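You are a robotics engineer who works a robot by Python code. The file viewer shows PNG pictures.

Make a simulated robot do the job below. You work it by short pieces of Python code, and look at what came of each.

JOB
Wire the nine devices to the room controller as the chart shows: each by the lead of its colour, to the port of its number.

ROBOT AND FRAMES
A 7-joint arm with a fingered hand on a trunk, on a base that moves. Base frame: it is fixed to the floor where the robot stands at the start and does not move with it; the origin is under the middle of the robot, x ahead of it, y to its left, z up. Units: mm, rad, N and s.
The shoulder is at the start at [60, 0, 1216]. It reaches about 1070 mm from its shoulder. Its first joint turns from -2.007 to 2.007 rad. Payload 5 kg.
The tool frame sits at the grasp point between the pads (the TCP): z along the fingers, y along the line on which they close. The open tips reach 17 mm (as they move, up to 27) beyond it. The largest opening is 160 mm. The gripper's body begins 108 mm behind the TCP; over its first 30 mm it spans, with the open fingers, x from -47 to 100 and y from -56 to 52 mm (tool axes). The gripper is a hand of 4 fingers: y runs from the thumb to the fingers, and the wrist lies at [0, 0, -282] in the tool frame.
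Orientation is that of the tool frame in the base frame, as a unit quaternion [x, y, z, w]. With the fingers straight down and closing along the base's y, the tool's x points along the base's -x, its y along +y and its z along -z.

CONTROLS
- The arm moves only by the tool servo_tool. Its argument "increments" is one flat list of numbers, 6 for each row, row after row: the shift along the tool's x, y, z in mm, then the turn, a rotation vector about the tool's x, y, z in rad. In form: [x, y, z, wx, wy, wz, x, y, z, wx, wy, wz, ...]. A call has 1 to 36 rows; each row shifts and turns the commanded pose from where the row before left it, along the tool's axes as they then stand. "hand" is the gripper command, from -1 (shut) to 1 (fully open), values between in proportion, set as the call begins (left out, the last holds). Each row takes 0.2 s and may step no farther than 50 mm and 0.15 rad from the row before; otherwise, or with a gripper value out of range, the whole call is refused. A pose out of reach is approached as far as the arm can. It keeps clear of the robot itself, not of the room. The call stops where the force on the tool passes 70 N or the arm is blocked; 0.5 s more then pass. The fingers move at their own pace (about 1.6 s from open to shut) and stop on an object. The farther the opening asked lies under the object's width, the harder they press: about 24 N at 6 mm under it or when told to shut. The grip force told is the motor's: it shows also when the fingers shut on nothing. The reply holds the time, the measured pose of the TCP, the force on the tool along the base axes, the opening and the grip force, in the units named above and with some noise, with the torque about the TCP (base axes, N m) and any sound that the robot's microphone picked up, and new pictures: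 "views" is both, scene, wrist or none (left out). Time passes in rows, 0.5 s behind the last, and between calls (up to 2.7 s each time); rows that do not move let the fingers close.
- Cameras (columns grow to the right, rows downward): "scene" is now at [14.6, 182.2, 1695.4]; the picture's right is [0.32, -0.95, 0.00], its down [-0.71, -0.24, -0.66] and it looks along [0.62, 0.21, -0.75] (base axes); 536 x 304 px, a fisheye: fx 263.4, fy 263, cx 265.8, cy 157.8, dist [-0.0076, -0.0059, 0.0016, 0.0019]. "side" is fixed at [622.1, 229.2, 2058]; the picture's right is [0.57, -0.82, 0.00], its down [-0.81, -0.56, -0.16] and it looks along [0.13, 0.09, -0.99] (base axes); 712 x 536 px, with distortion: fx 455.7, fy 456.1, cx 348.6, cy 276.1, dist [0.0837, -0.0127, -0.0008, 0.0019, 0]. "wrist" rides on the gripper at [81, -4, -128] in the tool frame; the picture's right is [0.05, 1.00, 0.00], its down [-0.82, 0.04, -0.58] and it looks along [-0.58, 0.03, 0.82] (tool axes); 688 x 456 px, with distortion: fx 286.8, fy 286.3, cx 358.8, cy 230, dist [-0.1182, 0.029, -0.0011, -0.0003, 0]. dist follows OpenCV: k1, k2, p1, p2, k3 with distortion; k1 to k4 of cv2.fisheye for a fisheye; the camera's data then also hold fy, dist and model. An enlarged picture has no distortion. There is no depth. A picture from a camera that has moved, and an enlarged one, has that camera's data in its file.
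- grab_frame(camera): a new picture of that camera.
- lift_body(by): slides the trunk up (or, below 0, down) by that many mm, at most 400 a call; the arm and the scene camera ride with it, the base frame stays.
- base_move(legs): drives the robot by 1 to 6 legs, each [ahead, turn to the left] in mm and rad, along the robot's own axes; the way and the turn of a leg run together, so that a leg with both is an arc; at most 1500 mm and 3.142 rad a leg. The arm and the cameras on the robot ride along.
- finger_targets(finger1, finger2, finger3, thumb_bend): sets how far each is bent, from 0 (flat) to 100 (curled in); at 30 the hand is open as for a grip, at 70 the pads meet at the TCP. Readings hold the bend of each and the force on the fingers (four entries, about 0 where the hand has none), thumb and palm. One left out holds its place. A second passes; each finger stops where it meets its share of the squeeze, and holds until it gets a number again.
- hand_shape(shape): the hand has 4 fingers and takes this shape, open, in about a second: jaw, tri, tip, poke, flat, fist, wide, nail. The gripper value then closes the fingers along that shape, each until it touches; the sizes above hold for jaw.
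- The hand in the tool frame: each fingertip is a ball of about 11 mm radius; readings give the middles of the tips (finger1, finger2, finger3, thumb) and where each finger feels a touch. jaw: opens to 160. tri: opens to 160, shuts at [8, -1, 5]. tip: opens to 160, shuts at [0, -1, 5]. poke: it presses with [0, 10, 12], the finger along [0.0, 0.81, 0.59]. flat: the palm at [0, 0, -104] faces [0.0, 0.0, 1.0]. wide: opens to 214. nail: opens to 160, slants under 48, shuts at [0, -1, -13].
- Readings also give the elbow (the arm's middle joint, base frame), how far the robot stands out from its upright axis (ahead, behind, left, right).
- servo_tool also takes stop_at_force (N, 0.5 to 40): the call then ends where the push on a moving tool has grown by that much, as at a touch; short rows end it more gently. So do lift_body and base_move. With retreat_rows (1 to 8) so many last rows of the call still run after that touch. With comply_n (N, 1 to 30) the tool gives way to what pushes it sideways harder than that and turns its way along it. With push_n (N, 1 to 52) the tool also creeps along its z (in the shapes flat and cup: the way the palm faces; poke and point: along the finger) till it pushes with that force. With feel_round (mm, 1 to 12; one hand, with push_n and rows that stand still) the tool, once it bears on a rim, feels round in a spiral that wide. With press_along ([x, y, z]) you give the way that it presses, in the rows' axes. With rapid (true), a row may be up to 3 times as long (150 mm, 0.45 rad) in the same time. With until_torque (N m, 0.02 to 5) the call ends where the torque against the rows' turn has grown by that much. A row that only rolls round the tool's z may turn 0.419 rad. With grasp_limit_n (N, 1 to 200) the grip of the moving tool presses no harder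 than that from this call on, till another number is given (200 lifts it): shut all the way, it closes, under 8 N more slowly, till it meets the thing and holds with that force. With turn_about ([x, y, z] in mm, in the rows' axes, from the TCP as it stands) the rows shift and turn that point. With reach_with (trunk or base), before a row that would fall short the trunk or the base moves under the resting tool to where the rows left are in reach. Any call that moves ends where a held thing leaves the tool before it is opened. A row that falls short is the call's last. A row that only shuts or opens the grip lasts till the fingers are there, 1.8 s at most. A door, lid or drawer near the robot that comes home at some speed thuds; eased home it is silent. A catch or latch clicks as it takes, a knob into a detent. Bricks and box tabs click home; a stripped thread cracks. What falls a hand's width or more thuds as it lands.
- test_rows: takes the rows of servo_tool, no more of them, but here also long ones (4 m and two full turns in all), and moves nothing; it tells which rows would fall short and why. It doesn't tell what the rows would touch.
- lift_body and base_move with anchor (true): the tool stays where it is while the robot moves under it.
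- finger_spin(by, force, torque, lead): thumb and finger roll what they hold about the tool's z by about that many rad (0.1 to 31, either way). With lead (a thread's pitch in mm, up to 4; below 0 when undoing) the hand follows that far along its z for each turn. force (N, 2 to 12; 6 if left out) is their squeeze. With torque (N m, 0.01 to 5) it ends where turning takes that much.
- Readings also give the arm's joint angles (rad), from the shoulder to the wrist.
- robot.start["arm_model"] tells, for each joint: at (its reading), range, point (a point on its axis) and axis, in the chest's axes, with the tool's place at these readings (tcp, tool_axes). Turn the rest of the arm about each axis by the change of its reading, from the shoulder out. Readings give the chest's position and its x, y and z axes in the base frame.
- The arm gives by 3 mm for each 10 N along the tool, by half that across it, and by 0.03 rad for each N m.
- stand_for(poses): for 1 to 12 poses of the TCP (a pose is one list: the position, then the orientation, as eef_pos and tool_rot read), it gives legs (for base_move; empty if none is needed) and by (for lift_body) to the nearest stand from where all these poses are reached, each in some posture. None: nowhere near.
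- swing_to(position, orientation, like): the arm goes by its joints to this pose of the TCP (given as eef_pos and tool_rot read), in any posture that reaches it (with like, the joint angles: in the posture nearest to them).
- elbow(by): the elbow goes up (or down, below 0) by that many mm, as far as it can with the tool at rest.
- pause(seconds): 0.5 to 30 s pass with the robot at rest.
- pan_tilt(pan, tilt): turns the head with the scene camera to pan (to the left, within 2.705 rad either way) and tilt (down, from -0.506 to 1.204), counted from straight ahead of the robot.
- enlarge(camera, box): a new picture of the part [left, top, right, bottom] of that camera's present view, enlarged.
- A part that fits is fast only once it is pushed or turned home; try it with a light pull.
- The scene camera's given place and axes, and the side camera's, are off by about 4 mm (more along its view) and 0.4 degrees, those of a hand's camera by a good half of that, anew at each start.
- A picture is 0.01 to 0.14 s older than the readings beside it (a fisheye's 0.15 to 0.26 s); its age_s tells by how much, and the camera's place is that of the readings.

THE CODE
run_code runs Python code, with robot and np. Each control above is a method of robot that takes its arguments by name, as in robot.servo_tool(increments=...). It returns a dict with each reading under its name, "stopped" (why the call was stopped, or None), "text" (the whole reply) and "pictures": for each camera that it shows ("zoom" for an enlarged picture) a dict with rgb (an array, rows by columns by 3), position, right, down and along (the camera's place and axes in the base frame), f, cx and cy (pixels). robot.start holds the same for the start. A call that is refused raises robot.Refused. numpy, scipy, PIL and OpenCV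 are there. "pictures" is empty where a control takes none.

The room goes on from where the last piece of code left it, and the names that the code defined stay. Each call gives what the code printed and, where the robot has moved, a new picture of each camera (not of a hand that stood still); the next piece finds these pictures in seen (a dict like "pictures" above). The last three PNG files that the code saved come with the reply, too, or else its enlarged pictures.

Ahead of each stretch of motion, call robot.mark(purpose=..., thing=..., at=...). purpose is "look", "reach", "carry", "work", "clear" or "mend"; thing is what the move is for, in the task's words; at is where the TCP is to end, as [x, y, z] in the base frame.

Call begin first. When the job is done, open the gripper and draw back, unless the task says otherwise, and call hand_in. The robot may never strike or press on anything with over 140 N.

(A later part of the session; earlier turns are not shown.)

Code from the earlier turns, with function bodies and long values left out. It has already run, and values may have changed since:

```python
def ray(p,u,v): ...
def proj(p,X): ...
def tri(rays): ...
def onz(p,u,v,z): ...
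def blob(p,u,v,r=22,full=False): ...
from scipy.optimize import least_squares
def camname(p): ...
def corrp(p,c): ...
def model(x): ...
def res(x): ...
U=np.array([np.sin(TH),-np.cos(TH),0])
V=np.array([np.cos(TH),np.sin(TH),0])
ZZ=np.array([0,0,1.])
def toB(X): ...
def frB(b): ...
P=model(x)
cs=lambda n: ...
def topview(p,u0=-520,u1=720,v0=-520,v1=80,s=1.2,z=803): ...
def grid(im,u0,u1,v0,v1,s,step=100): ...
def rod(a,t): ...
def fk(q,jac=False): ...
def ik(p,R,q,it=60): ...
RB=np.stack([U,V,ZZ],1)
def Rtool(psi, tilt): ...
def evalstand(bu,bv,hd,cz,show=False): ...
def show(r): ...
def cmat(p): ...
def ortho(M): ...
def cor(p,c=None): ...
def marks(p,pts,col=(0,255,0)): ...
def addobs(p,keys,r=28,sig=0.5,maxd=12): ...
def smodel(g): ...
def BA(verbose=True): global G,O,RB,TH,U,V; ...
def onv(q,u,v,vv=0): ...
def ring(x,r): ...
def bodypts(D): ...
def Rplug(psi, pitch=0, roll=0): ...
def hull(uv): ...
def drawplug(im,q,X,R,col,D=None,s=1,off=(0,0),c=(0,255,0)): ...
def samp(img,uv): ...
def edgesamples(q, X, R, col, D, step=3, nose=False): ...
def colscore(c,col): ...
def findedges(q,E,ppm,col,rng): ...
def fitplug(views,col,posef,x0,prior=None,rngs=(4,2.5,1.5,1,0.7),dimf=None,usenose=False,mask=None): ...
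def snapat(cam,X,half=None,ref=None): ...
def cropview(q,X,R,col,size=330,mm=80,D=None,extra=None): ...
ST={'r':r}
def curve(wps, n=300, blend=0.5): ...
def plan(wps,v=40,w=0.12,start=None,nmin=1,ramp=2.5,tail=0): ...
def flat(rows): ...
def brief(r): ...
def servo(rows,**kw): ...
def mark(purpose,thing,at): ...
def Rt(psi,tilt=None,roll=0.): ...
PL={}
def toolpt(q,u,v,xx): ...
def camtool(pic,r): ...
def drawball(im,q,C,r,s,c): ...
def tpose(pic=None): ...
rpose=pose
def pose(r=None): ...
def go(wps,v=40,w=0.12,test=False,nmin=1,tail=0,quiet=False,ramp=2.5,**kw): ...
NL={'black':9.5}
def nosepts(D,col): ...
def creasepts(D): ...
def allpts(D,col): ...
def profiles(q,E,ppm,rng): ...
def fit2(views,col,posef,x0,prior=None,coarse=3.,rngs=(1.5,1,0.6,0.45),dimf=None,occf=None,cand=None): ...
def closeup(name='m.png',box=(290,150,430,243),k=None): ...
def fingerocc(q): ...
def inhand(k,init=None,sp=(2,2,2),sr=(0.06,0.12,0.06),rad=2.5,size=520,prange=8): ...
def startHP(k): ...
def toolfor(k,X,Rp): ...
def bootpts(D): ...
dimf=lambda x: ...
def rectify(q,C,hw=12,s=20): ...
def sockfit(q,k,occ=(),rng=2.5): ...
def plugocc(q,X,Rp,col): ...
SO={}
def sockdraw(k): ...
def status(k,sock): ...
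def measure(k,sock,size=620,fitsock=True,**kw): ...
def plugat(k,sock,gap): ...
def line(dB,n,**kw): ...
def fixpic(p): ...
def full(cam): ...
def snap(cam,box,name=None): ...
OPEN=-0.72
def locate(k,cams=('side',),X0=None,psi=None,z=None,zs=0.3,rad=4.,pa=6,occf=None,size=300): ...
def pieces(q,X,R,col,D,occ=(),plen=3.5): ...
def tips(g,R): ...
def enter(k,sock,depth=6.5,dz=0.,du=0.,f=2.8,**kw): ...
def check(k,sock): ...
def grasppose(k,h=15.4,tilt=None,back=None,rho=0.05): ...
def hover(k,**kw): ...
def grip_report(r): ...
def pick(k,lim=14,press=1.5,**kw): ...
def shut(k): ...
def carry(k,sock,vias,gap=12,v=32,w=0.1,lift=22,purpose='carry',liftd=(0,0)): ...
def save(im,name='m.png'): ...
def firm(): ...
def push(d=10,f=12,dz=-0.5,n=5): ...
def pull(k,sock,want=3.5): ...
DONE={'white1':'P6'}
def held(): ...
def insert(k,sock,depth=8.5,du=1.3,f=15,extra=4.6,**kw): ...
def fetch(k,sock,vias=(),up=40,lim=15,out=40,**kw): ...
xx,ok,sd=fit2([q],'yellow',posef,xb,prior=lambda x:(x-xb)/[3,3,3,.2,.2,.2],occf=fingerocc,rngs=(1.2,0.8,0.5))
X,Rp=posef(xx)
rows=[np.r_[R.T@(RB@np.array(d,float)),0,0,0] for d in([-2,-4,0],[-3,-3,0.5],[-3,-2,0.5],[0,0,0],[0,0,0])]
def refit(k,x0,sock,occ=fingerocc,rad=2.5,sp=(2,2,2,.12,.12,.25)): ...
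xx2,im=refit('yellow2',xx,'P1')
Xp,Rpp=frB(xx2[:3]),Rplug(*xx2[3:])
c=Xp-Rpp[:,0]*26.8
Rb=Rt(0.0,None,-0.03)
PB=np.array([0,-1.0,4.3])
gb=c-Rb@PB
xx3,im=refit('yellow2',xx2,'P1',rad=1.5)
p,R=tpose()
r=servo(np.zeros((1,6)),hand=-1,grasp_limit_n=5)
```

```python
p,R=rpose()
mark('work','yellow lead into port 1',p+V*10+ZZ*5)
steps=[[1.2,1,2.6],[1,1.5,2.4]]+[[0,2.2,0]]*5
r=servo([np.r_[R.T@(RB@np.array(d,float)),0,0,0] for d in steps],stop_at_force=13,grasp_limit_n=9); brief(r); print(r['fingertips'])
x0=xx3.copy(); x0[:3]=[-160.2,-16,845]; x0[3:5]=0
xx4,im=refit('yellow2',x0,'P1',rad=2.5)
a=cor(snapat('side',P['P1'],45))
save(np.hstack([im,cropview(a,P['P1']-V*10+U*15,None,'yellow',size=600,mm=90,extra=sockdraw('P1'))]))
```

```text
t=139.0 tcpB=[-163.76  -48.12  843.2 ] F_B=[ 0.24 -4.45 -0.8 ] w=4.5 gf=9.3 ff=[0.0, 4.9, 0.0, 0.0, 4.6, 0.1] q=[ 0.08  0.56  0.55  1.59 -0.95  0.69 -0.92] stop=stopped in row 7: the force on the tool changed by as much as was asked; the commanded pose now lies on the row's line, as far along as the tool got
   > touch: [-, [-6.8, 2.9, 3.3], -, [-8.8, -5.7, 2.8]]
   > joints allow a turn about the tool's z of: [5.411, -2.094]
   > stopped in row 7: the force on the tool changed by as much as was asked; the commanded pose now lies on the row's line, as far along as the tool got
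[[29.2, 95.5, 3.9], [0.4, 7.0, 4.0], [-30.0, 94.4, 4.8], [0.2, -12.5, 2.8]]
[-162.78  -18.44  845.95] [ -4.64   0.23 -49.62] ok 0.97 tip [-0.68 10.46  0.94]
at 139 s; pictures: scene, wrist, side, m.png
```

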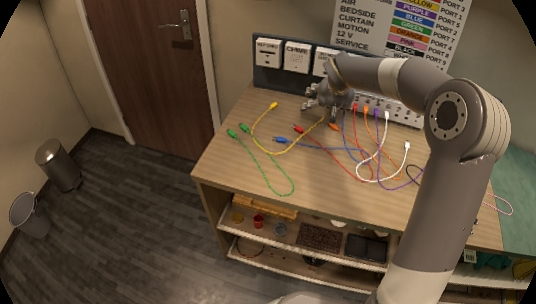

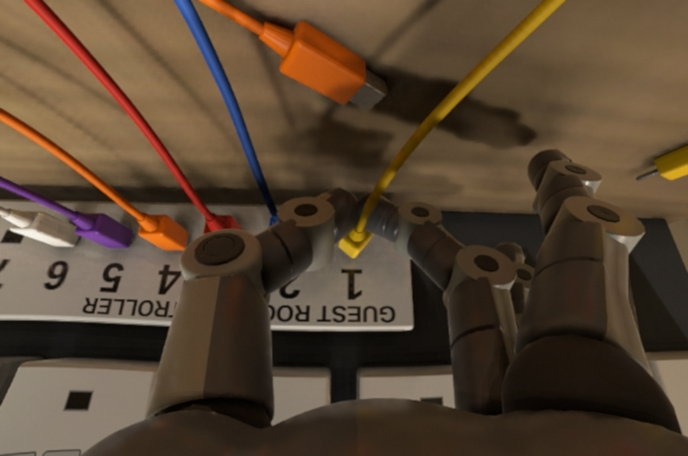

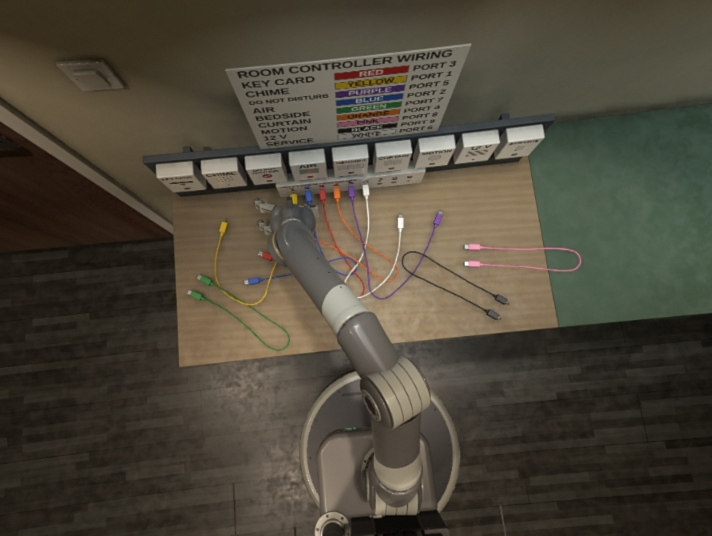

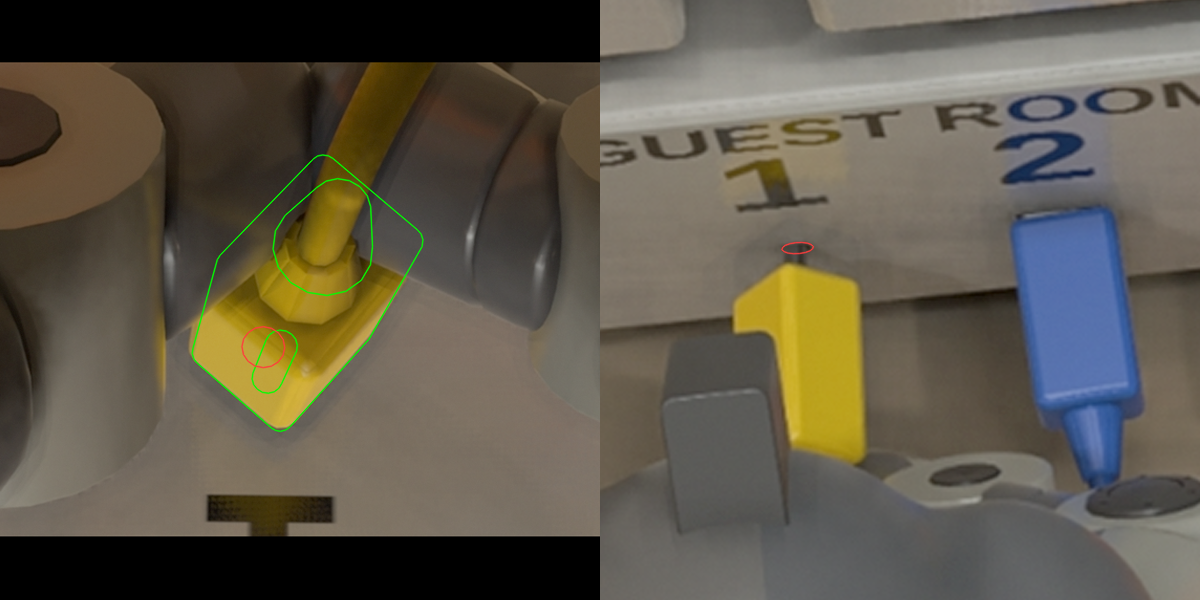

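```python
qw=cor(snapat('wrist',frB(x0[:3]))); 
def uncrop(q,C,size,mm,pt):
    u,v=proj(q,C);ppm=q['f']/np.dot(C-q['position'],q['along']);s=size/(mm*ppm); return np.array([u,v])-size/2/s+(np.array(pt,float)+0.5)/s-0.5
Cw=frB(xx4[:3]); Cs=P['P1']-V*10+U*15
posef=lambda x:(frB(x[:3]),Rplug(x[3],x[4],x[5]))
cy,cz=7.6,6.25
ow=[([-15,0,0],(307,277)),([-25,0,0],(325,243)),([-14.6,-cy,cz],(307,368)),([14.6,-cy,cz],(277,428))]
os_=[([14.6,-cy,cz],(190,265)),([-14.6,-cy,cz],(197,440)),([14.6,-cy,-cz],(257,282)),([-14.6,-cy,-cz],(265,462)),([14.6,cy,cz],(135,303))]
def f(x):
    X,Rp=posef(x); r=[]
    for m,pt in ow: r+=list((proj(qw,X+Rp@m)-uncrop(qw,Cw,600,60,pt))/5)
    for m,pt in os_: r+=list((proj(a,X+Rp@m)-uncrop(a,Cs,600,90,pt))/1.5)
    return np.array(r)
s_=least_squares(f,xx4); xx5=s_.x; X,Rp=posef(xx5); print(s_.cost,xx5[:3],np.degrees(xx5[3:]),'tip',RB.T@(X+Rp[:,0]*29-SO['P1']),'boot end',RB.T@(X-Rp[:,0]*25-SO['P1']))
p,R=tpose(); print('balls',[RB.T@(p+R@np.array(ST['r']['fingertips'][i])-SO['P1']) for i in(1,3)])
save(np.hstack([cropview(qw,X,Rp,'yellow',size=600,mm=60,extra=sockdraw('P1')),cropview(a,X,Rp,'yellow',size=600,mm=70,extra=sockdraw('P1'))]))
```

```text
8.624455997398053 [-161.36  -21.76  847.52] [ -3.2   -6.48 -50.16] tip [-0.    7.01 -0.88] boot end [ -2.99 -46.57   5.22]
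balls [array([-10.95, -46.36,  -5.15]), array([  8.58, -46.43,  -4.52])]
at 139 s; pictures: m.png
```

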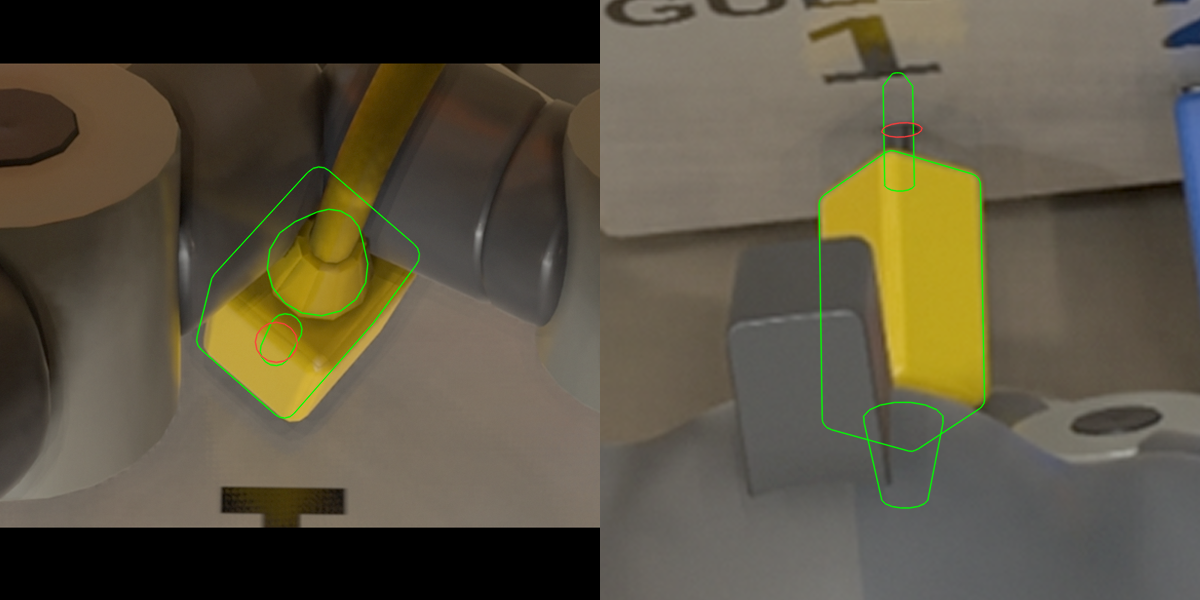

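```python
p,R=rpose()
steps=[[1.3,0,-2.6],[1.2,0.5,-2.6]]+[[0,2.2,-0.15]]*5
r=servo([np.r_[R.T@(RB@np.array(d,float)),0,0,0] for d in steps],stop_at_force=12); brief(r); print(r['fingertips'])
a=cor(snapat('side',P['P1'],45)); qw=cor(snapat('wrist',P['P1']-V*20))
save(np.hstack([cropview(qw,P['P1']-V*20,None,'yellow',size=600,mm=60,extra=sockdraw('P1')),cropview(a,P['P1']-V*10+U*15,None,'yellow',size=600,mm=90,extra=sockdraw('P1'))]))
```

```text
t=140.7 tcpB=[-160.47  -38.54  837.3 ] F_B=[-0.15 -9.01 -2.1 ] w=3.8 gf=9.5 ff=[0.0, 4.1, 0.0, 0.0, 8.3, 0.0] q=[ 0.08  0.58  0.54  1.57 -0.96  0.68 -0.92] stop=None
   > touch: [-, [-6.2, 3.0, 4.0], -, [-8.0, -4.9, 2.5]]
   > joints allow a turn about the tool's z of: [5.411, -2.094]
   > heard: snap
[[30.0, 94.0, 3.8], [1.1, 4.6, 4.4], [-30.0, 94.4, 4.8], [-0.3, -10.6, 1.3]]
at 141 s; pictures: scene, wrist, side, m.png
```

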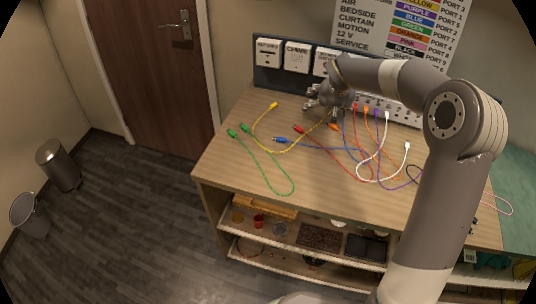

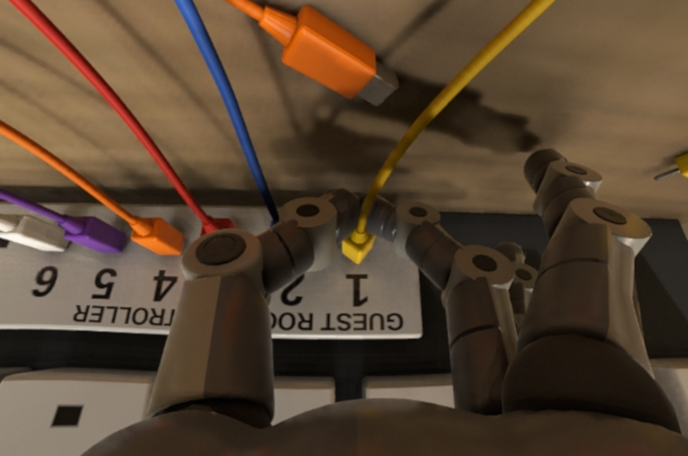

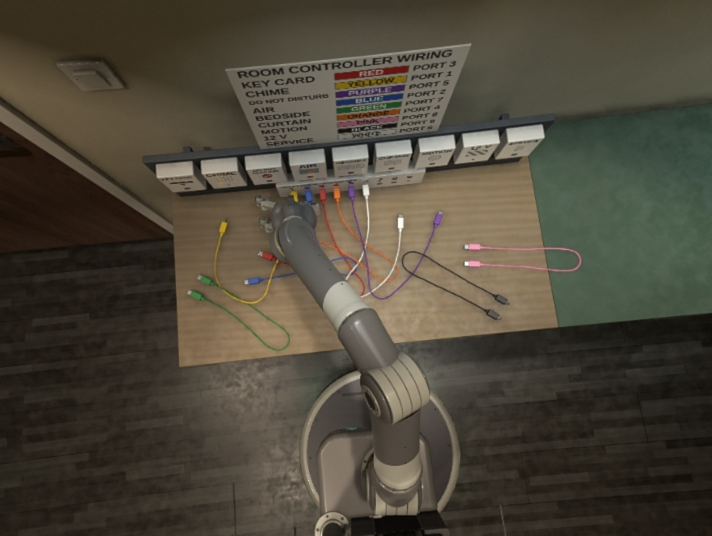

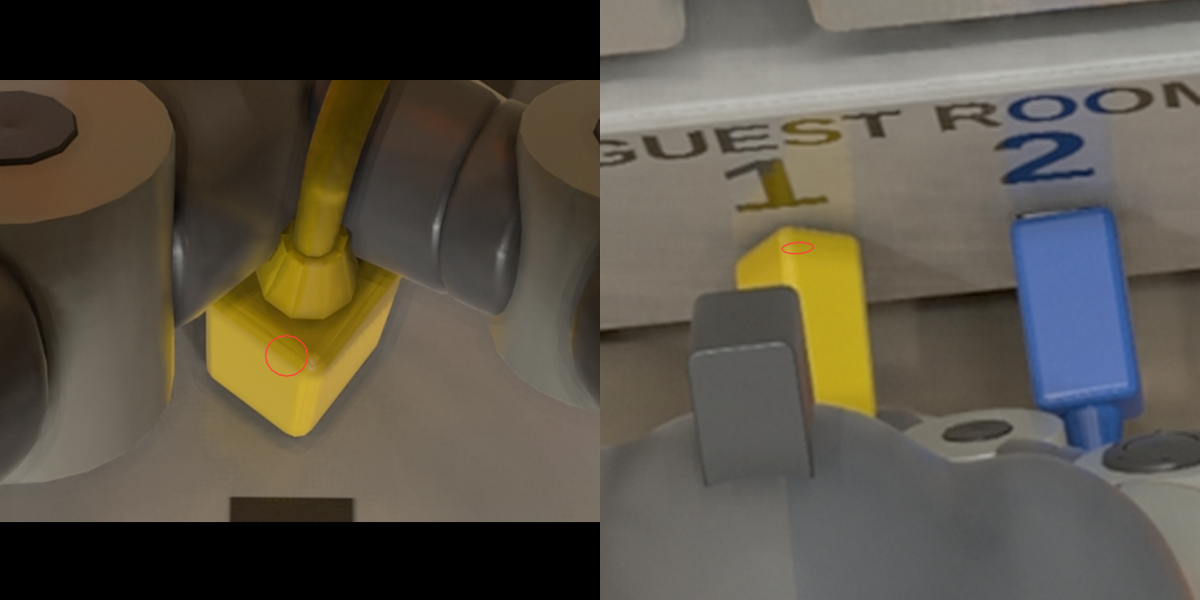

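```python
DONE['yellow2']='P1'
im=locate('yellow1',('side',),rad=6,pa=12); im2=locate('yellow1',('side',),rad=3,pa=6); save(np.hstack([im,im2]),'m2.png')
k='yellow1'; kw=dict(rho=0.075)
h,Rg=hover(k,**kw); print(tips(*grasppose(k,**kw)))
p,R=rpose()
mark('clear','yellow lead in port 1',p+[0,0,35])
r=servo([np.r_[R.T@(RB@np.array(d,float)),0,0,0] for d in([-1,-4.5,0],[-4,-1.5,0],[-3,0,1],[0,0,8],[0,-3,14])],hand=-0.66,grasp_limit_n=200,stop_at_force=14); brief(r)
if not r['stopped']:
    mark('reach','yellow lead, plug for CHIME',grasppose(k,**kw)[0])
    p,R=rpose()
    r=go([(p+[0,0,25]-V*15,R),(h+[0,0,35],Rg),(h,Rg)],v=38,hand=OPEN,tail=1,test=True)
    save(locate(k,('wrist',),size=500,rad=4,pa=4,zs=1.2))
```

```text
yellow1 [-367.15  -67.81  806.98] -20.6 moved [-1.35  2.83 -0.  ] ok 0.88
yellow1 [-367.3   -67.92  806.98] -20.6 moved [-0.15 -0.11 -0.  ] ok 0.88
{'f1': array([-501.55,  -72.56,  812.4 ]), 'f3': array([-486.56,  -25.37,  846.29]), 'cam': array([-419.19, -216.36,  852.25])}
t=142.7 tcpB=[-165.7   -42.73  863.3 ] F_B=[ 0.08 -0.07 -1.2 ] w=26.8 gf=0.1 ff=[0.0, 0.0, 0.0, 0.0, 0.0, 0.0] q=[ 0.08  0.55  0.56  1.55 -0.94  0.73 -0.96] stop=None
   > joints allow a turn about the tool's z of: [5.411, -2.094]
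t=145.1 tcpB=[-378.16  -92.08  841.2 ] F_B=[-0.01 -0.92  1.2 ] w=22.4 gf=0.2 ff=[0.1, 0.1, 0.0, 0.0, 0.0, 0.1] q=[-0.55  0.81  0.34  1.1  -1.26  1.32 -0.53] stop=None
   > joints allow a turn about the tool's z of: [3.665, -2.443]
   err [-0.89 -0.21 -2.3 ] [-1.22 -1.   -4.37] rows 11 eef-cam [ 0.1   0.24 -0.29]
yellow1 [-365.5   -63.97  804.53] -20.3 moved [ 1.81  3.95 -2.46] ok 0.86
at 145 s; pictures: scene, wrist, side, m2.png, m.png
```

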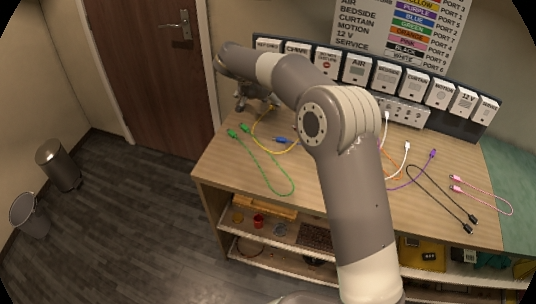

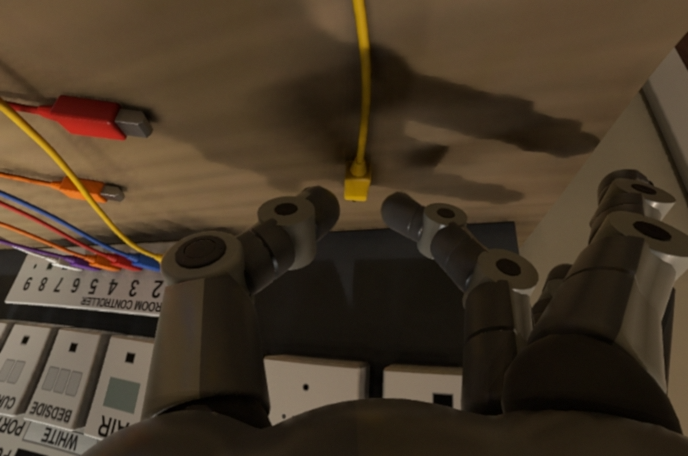

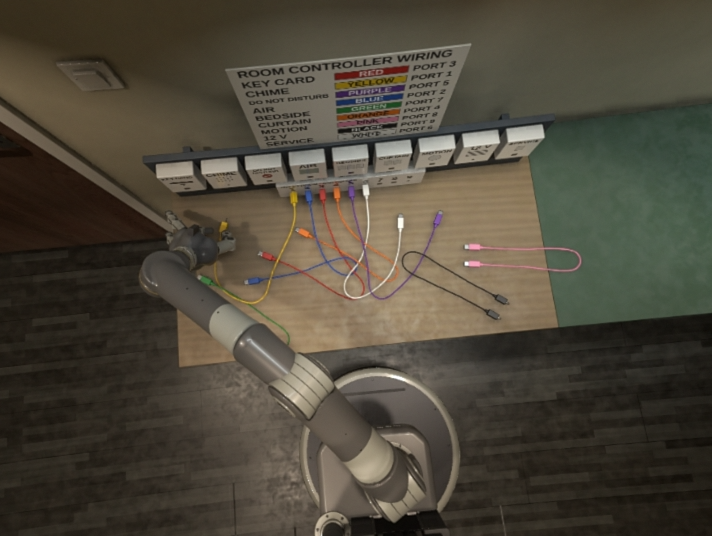

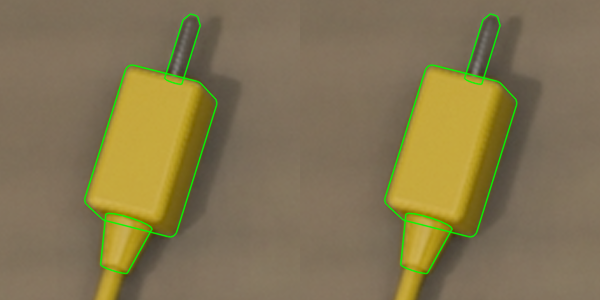

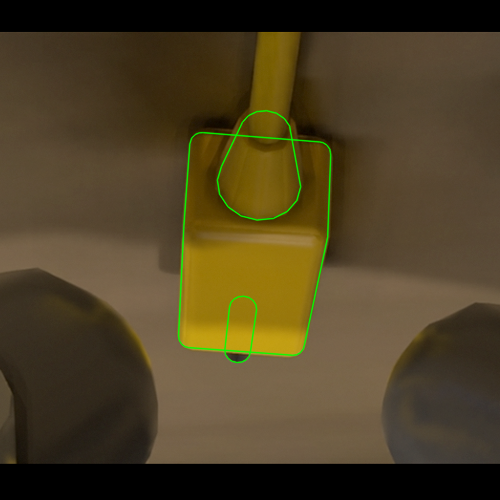

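```python
def pick(k,lim=15,press=1.5,**kw):
    g,R=grasppose(k,**kw)
    r=go([(g+[0,0,10],R),(g+[0,0,-press],R)],v=5,w=0.03,ramp=1.5,grasp_limit_n=lim,tail=1)
    if r['stopped'] or abs(r['contact_force'][2])>10: return
    if sum(r['finger forces'])<1.2: r=line([0,0,-1.6],1)
    return shut(k)
PL['yellow1']=(frB([-366.4,-66.0,807]),np.radians(-20.4))
im1=pick('yellow1',lim=16,rho=0.075)
if im1 is not None and held():
    save(carry('yellow1','D2',[(-345,-80,905,-10)],v=26,w=0.1,lift=30,liftd=(0,-5)))
```

```text
t=147.0 tcpB=[-372.52  -77.36  818.3 ] F_B=[ 0.22 -0.06 -0.4 ] w=22.4 gf=0.0 ff=[0.0, 0.4, 0.0, 0.1, 0.0, 0.0] q=[-0.54  0.85  0.34  1.09 -1.26  1.28 -0.52] stop=None
   > joints allow a turn about the tool's z of: [3.665, -2.443]
   err [-0.54  1.12  0.25] [-1.63 -2.83  1.11] rows 9 eef-cam [ 0.13  0.06 -0.09]
t=147.4 tcpB=[-372.6  -77.3  818.2] F_B=[ 0.31 -0.4   1.9 ] w=22.4 gf=0.1 ff=[0.0, 0.9, 0.0, 0.0, 0.8, 0.1] q=[-0.54  0.85  0.34  1.09 -1.26  1.28 -0.52] stop=None
   > touch: [-, [5.9, 19.0, 18.4], -, [8.1, -25.6, 19.3]]
   > joints allow a turn about the tool's z of: [3.665, -2.443]
t=148.3 tcpB=[-372.65  -77.65  817.9 ] F_B=[ 1.13 -0.98  2.1 ] w=131.0 gf=4.9 ff=[0.0, 4.4, 0.0, 0.0, 6.0, 0.0] q=[-0.54  0.85  0.34  1.09 -1.26  1.28 -0.52] stop=None
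   > mean force: [0.24, 0.03, 1.46]
   > touch: [-, [1.5, 10.0, 5.1], -, [3.1, -10.2, 9.6]]
[[29.7, 125.5, -15.0], [0.1, 18.0, 5.0], [-30.6, 124.7, -14.8], [-0.4, -17.1, 3.2]] [2.0, 67.0, 1.0, 67.0]
   contact below ball centres [0.7, 7.4]
yellow1 in hand [-2.98  0.8  16.84] d [-1.25  2.23 -1.23] [-0.09 -0.22 -2.01] ok 0.79 sd [0.69 0.1  0.3 ] [0.62 0.21 0.26] | B [-369.54  -66.2   805.76] yaw,pitch,roll [-22.41   0.22  -0.09]
t=150.8 tcpB=[-310.88  -53.83  956.9 ] F_B=[-0.29  0.12 -1.  ] w=131.1 gf=4.2 ff=[0.0, 4.4, 0.0, 0.0, 4.2, 0.0] q=[-0.24  0.61  0.51  1.19 -1.03  1.13 -1.08] stop=None
   > touch: [-, [1.1, 10.3, 5.9], -, [1.3, -6.5, 5.2]]
   > joints allow a turn about the tool's z of: [5.236, -1.92]
   err [-0.26 -0.48  0.1 ] [ 4.76  2.8  -0.17] rows 10 eef-cam [-0.   -0.12  0.09]
[[29.7, 125.5, -15.0], [0.1, 18.0, 5.0], [-30.6, 124.7, -14.8], [-0.4, -17.1, 3.2]]
   contact below ball centres [1.2, 2.8]
yellow1 in hand [-2.62  0.83 15.93] d [-0.81 -0.02  0.55] [-0.22 -1.41 -0.18] ok 0.89 sd [0.43 0.07 0.2 ] [0.45 0.2  0.24] | B [-312.26  -42.63  945.16] yaw,pitch,roll [-0.2   1.68 -0.05]
   socket offset [-0.9  -0.05] 0.64 1.0
   nose tip vs socket (u,v,z) [  0.74 -13.26   0.63]
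at 151 s; pictures: scene, wrist, side, m.png
```

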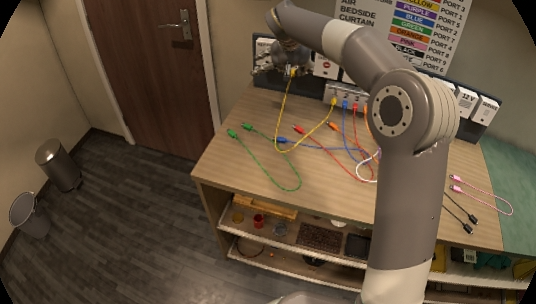

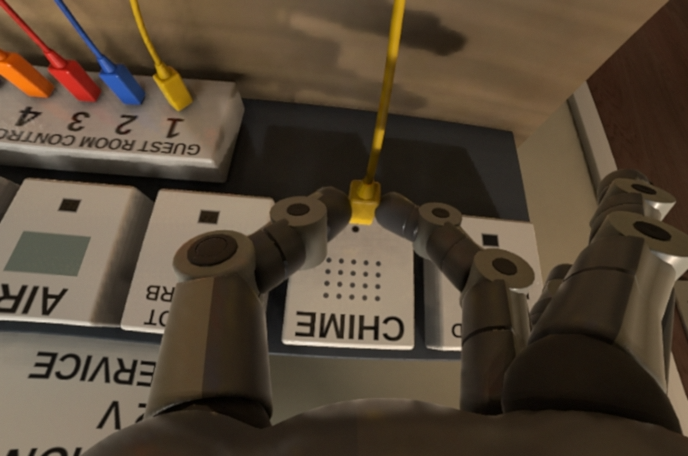

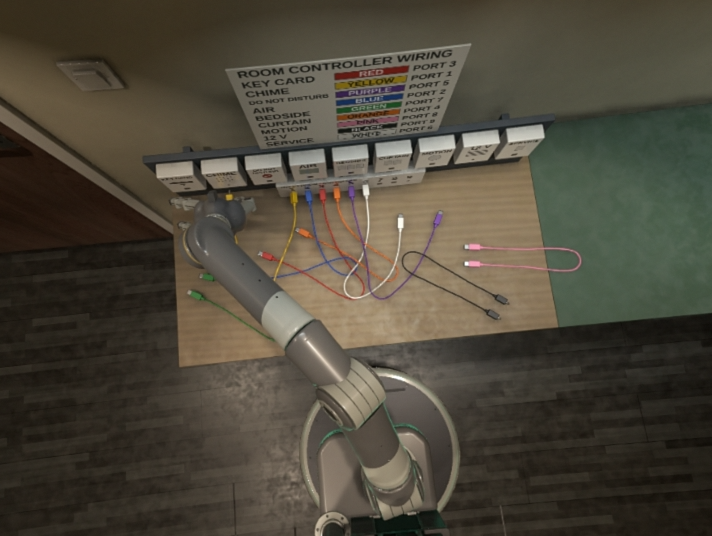

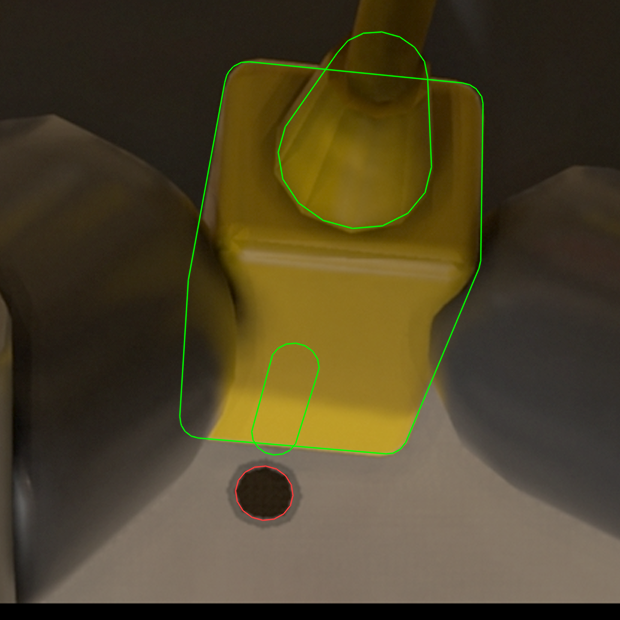

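```python
def insert(k,sock,depth=8.5,du=1.3,f=15,extra=4.6,lim=26,**kw):
    im=enter(k,sock,depth=depth,f=5,grasp_limit_n=lim,**kw); r=ST['r']; grip_report(r)
    d=status(k,sock); Ln=NL.get(k[:-1],14)
    if d[1]<min(5,depth-2.5) or not held() or 'left the tool' in str(r['stopped']): save(im); print('NOT ENTERED'); return False
    r=firm(); ft=np.array(r['fingertips'])
    if not held() or ft[1,1]-ft[3,1]<27.5: print('GRIP SLIPPED',ft); save(check(k,sock)); return False
    r=line([du,min(12,Ln-d[1]+extra),-0.4],5,stop_at_force=f); grip_report(r); print(r['fingertips']); save(check(k,sock))
    return 'heard' in r['text']
ok=insert('yellow1','D2',dz=-0.3,depth=9.5,lim=19,du=0.8,f=11,extra=4.2); print(ok)
```

```text
t=152.9 tcpB=[-310.78  -33.91  957.4 ] F_B=[ 1.43 -3.23  0.2 ] w=131.0 gf=5.0 ff=[0.1, 4.5, 0.0, 0.0, 5.0, 0.1] q=[-0.26  0.69  0.5   1.05 -1.02  1.21 -1.19] stop=None
   > touch: [-, [1.1, 10.9, 4.9], -, [-0.4, -7.0, 6.3]]
   > joints allow a turn about the tool's z of: [4.363, -1.745]
   err [ 0.51 -2.87  0.15] [-1.27 -0.61  1.64] rows 9 eef-cam [ 0.16 -0.41  0.18]
yellow1 in hand [-2.55  0.58 15.88] d [-0.07 -0.26  0.01] [ 0.1  -0.39 -1.57] ok 0.88 sd [0.39 0.06 0.2 ] [0.49 0.21 0.23] | B [-312.11  -22.8   945.19] yaw,pitch,roll [-1.48  0.32  0.07]
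   nose tip vs socket (u,v,z) [ 1.55  6.58 -0.03]
   contact below ball centres [0.3, 2.8]
   nose tip vs socket (u,v,z) [ 1.55  6.58 -0.03]
t=153.9 tcpB=[-310.8  -32.7  956.7] F_B=[ 1.25 -2.68  0.8 ] w=128.1 gf=10.4 ff=[0.0, 9.9, 0.0, 0.0, 11.3, 0.0] q=[-0.26  0.69  0.5   1.05 -1.02  1.21 -1.19] stop=None
   > mean force: [-1.02, -2.53, 0.22]
   > touch: [-, [0.6, 13.2, 6.1], -, [-0.1, -3.4, 5.0]]
   contact below ball centres [0.8, 2.1]
t=155.4 tcpB=[-310.98  -27.11  958.4 ] F_B=[-0.47  2.66  2.4 ] w=123.1 gf=5.8 ff=[0.0, 5.5, 0.1, 0.0, 6.1, 0.1] q=[-0.26  0.69  0.5   1.03 -1.02  1.21 -1.2 ] stop=stopped in row 5: the force on the tool changed by as much as was asked; the commanded pose now lies on the row's line, as far along as the tool got
   > touch: [-, [4.4, 13.8, 15.3], -, [2.7, -1.8, 8.8]]
   > joints allow a turn about the tool's z of: [4.363, -1.745]
   > stopped in row 5: the force on the tool changed by as much as was asked; the commanded pose now lies on the row's line, as far along as the tool got
   contact below ball centres [11.2, 8.3]
[[29.7, 125.8, -16.0], [0.2, 16.3, 4.6], [-29.9, 127.0, -16.9], [0.1, -8.8, 0.8]]
yellow1 in hand [-1.69  0.1  17.23] d [ 0.05 -0.51 -1.59] [ 2.99 -4.85  1.08] ok 0.43 sd [0.81 0.17 0.69] [1.11 1.47 0.64] | B [-311.66  -16.52  944.73] yaw,pitch,roll [-0.4   5.46  3.  ]
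   nose tip vs socket (u,v,z) [ 1.44 12.73  2.11]
False
at 155 s; pictures: scene, wrist, side, m.png
```

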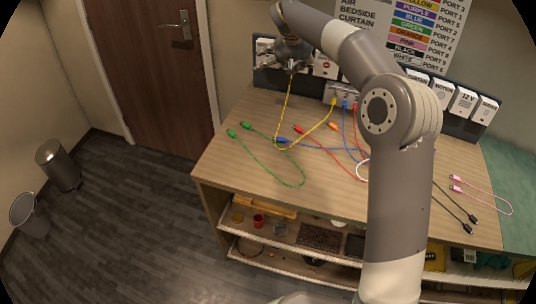

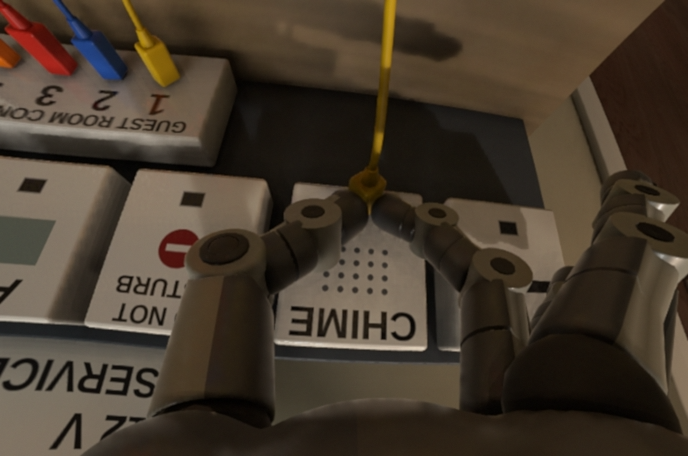

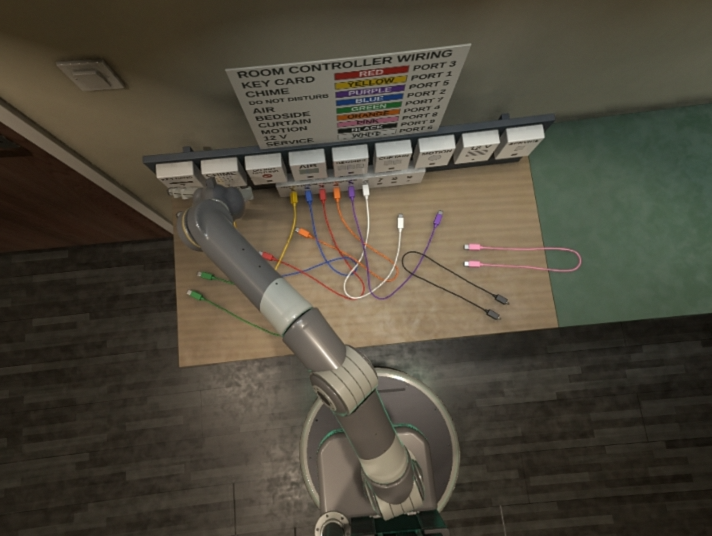

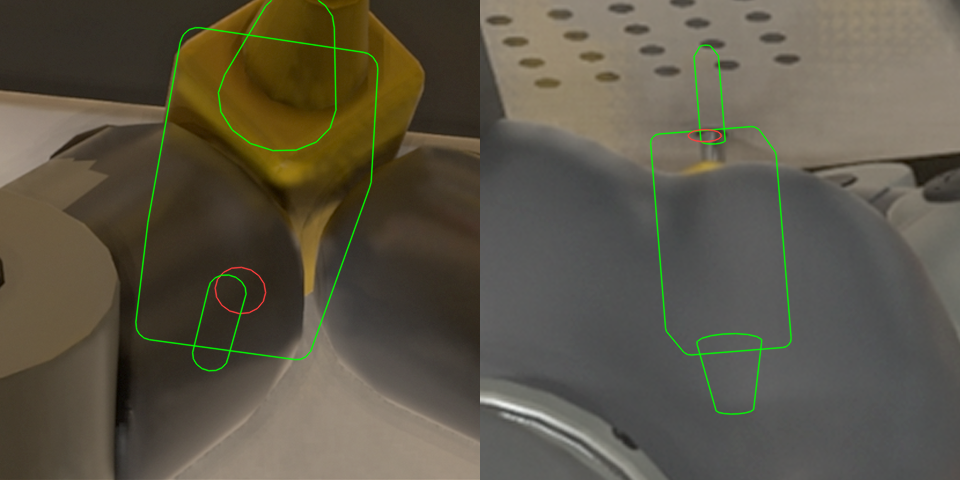

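```python
p,R=rpose()
mark('mend','yellow plug hanging in CHIME',p-V*5-ZZ*14)
rows=[np.r_[R.T@(RB@np.array(d,float)),0,0,0] for d in([-1,0,0.5],[-2,-1.5,0],[-1,-2,0],[0,0,0],[0,0,0])]
r=servo(rows,hand=-0.6,grasp_limit_n=200); brief(r); print(r['fingertips'])
res_=[]
for roll in(-50,-35,35,50):
    x0=np.r_[toB(SO['D2'])+[-1.5,-22,-3.5],np.radians([-3,7,roll])]
    res_.append(refit('yellow1',x0,'D2',rad=2.5))
save(np.vstack([np.hstack([a[1] for a in res_[:2]]),np.hstack([a[1] for a in res_[2:]])]))
```

```text
t=156.9 tcpB=[-314.33  -31.89  957.5 ] F_B=[-0.25 -0.44  0.8 ] w=32.1 gf=0.1 ff=[0.0, 0.0, 0.0, 0.0, 0.1, 0.1] q=[-0.27  0.69  0.5   1.04 -1.02  1.21 -1.19] stop=None
   > mean force: [0.58, -0.03, -0.05]
   > joints allow a turn about the tool's z of: [4.363, -1.745]
[[29.9, 125.0, -15.7], [-0.1, 26.2, 7.4], [-29.8, 124.4, -15.2], [-0.5, -29.3, 4.3]]
[-312.48  -18.9   943.18] [  0.32   2.93 -41.27] ok 0.8 tip [ 0.27 10.45 -0.71]
[-312.5   -18.72  943.09] [  0.29   3.1  -41.23] ok 0.82 tip [ 0.25 10.62 -0.72]
[-312.47  -19.19  943.31] [-1.1   4.4  33.56] ok 0.67 tip [ 0.99 10.1   0.15]
[-312.62  -16.96  941.25] [-1.08  1.8  51.02] ok 0.61 tip [ 0.82 12.41 -3.22]
at 157 s; pictures: scene, wrist, side, m.png
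```

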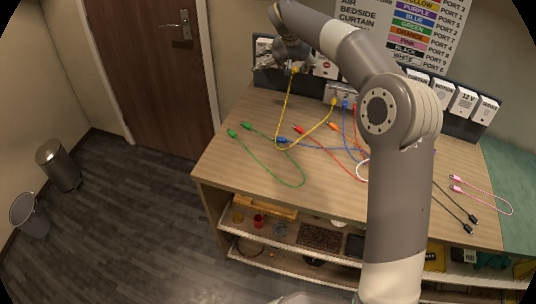

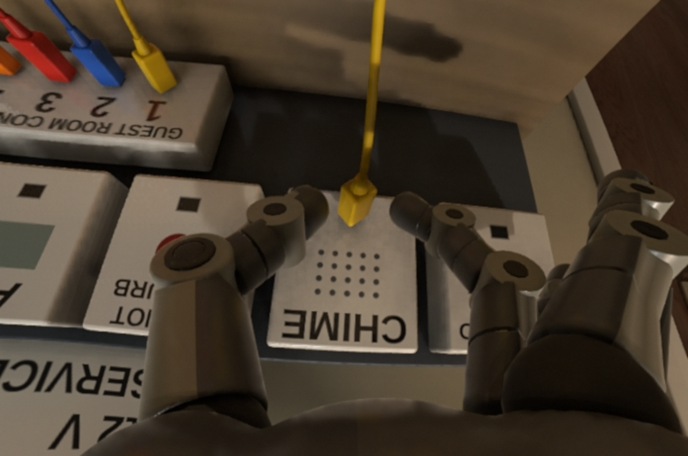

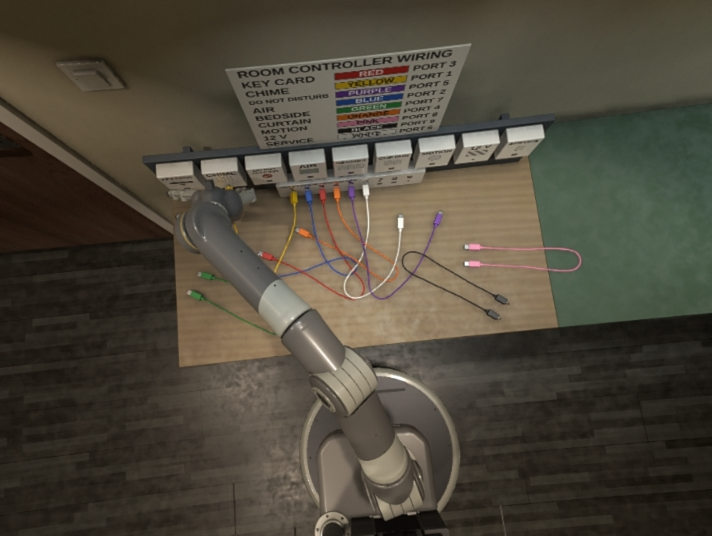

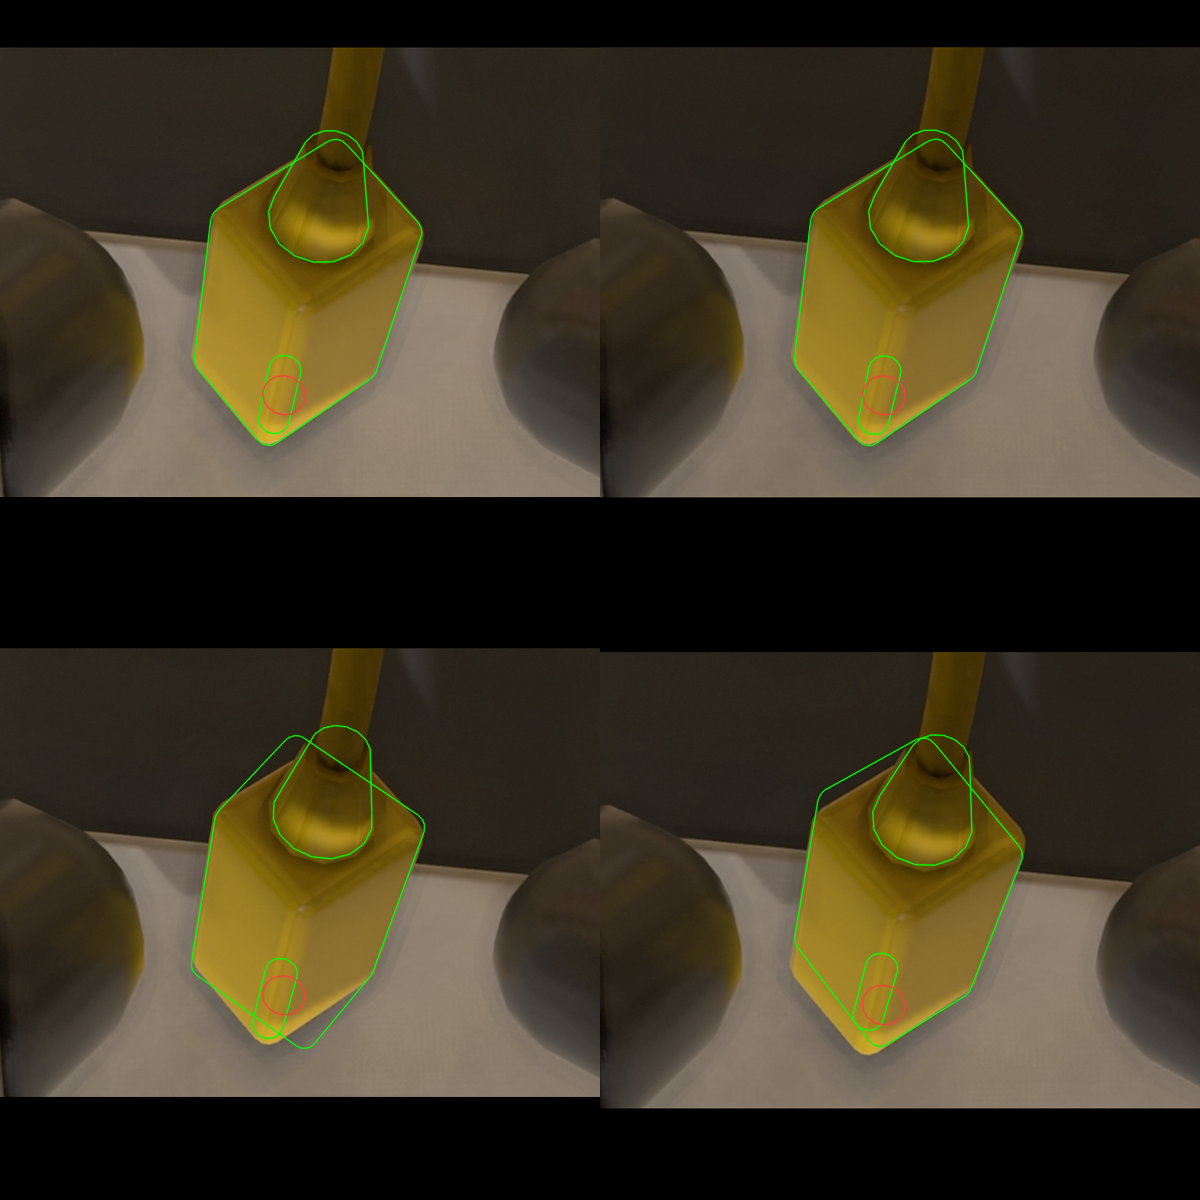

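```python
xx=res_[0][0]; Xp,Rpp=frB(xx[:3]),Rplug(*xx[3:])
c=Xp-Rpp[:,0]*11+[0,0,0.3]; Rb=Rt(0.0,None,-0.045); gb=c-Rb@np.array([0,-0.3,4.4])
r=go([(gb,Rb)],v=4,w=0.03,ramp=1,grasp_limit_n=22,tail=1)
r=robot.finger_targets(finger2=76,thumb_bend=75); ST['r']=r; brief(r); print(r['fingertips']); grip_report(r)
xx2,im=refit('yellow1',xx,'D2',rad=2.5); save(im)
```

```text
t=158.2 tcpB=[-313.4   -30.97  946.5 ] F_B=[-0.53 -0.46  0.6 ] w=31.5 gf=0.1 ff=[0.0, 0.0, 0.1, 0.0, 0.1, 0.0] q=[-0.25  0.67  0.5   1.12 -1.01  1.11 -1.05] stop=None
   > joints allow a turn about the tool's z of: [5.061, -1.92]
   err [-0.91  1.12  0.09] [-1.86 -1.5  -1.61] rows 5 eef-cam [ 0.03  0.29 -0.15]
t=159.3 tcpB=[-311.67  -33.4   946.8 ] F_B=[ 4.94 -1.64 -0.4 ] w=131.4 gf=11.5 ff=[0.0, 10.1, 0.0, 0.1, 14.0, 0.0] q=[-0.25  0.66  0.49  1.12 -1.01  1.11 -1.04] stop=None
   > mean force: [0.59, -2.03, 0.2]
   > touch: [-, [-0.3, 13.4, 5.3], -, [-0.4, -6.9, 3.3]]
[[29.9, 125.0, -15.7], [-0.7, 21.8, 5.4], [-29.8, 124.4, -15.2], [-0.4, -16.8, 4.7]]
   contact below ball centres [0.4, -1.5]
[-314.49  -18.88  942.48] [ -2.93   4.71 -41.52] ok 0.85 tip [-0.11 10.37 -0.51]
at 159 s; pictures: scene, wrist, side, m.png
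```

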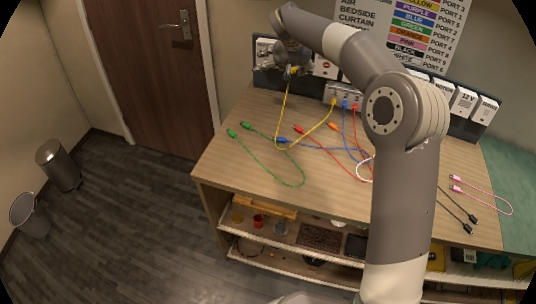

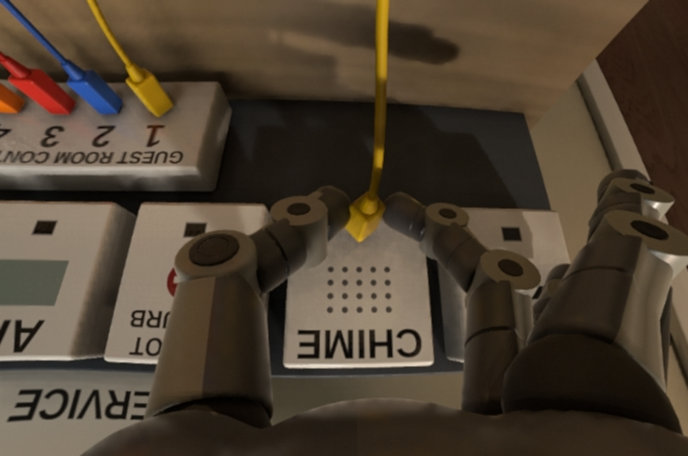

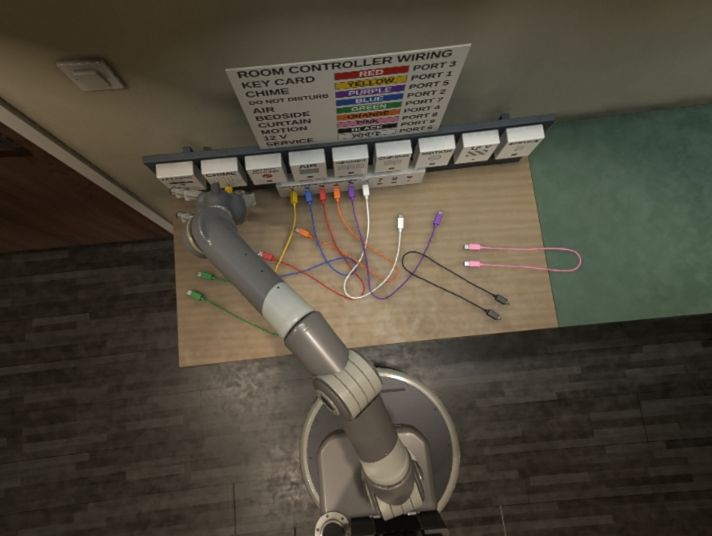

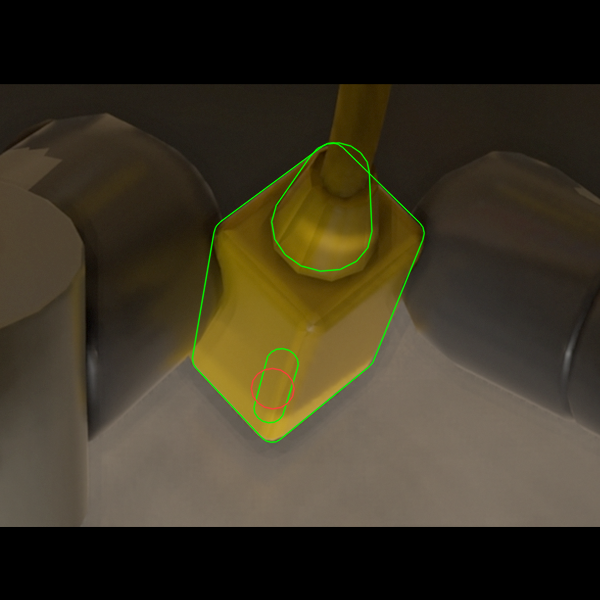

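```python
p,R=rpose()
mark('work','yellow lead into CHIME',p+V*5)
steps=[[1.7,0,1.2],[1.6,0.5,1.2]]+[[0,2.2,-0.1]]*4
r=servo([np.r_[R.T@(RB@np.array(d,float)),0,0,0] for d in steps],stop_at_force=15); brief(r); grip_report(r)
if 'heard' in r['text']: print(pull('yellow1','D2',want=5.5))
a=cor(snapat('side',P['D2'],45)); qw=cor(snapat('wrist',P['D2']-V*20))
save(np.hstack([cropview(qw,P['D2']-V*20,None,'yellow',size=500,mm=60,extra=sockdraw('D2')),cropview(a,P['D2']-V*10,None,'yellow',size=500,mm=70,extra=sockdraw('D2'))]))
```

```text
t=161.2 tcpB=[-309.87  -29.8   948.3 ] F_B=[ 2.25 -3.81 -2.1 ] w=130.6 gf=12.6 ff=[0.0, 11.2, 0.0, 0.0, 13.5, 0.1] q=[-0.25  0.67  0.5   1.1  -1.    1.13 -1.07] stop=stopped in row 6: the force on the tool changed by as much as was asked; the commanded pose now lies on the row's line, as far along as the tool got
   > touch: [-, [0.4, 15.2, 4.9], -, [-0.9, -7.7, 4.9]]
   > joints allow a turn about the tool's z of: [5.061, -1.92]
   > stopped in row 6: the force on the tool changed by as much as was asked; the commanded pose now lies on the row's line, as far along as the tool got
   contact below ball centres [0.4, -0.3]
at 161 s; pictures: scene, wrist, side, m.png
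```

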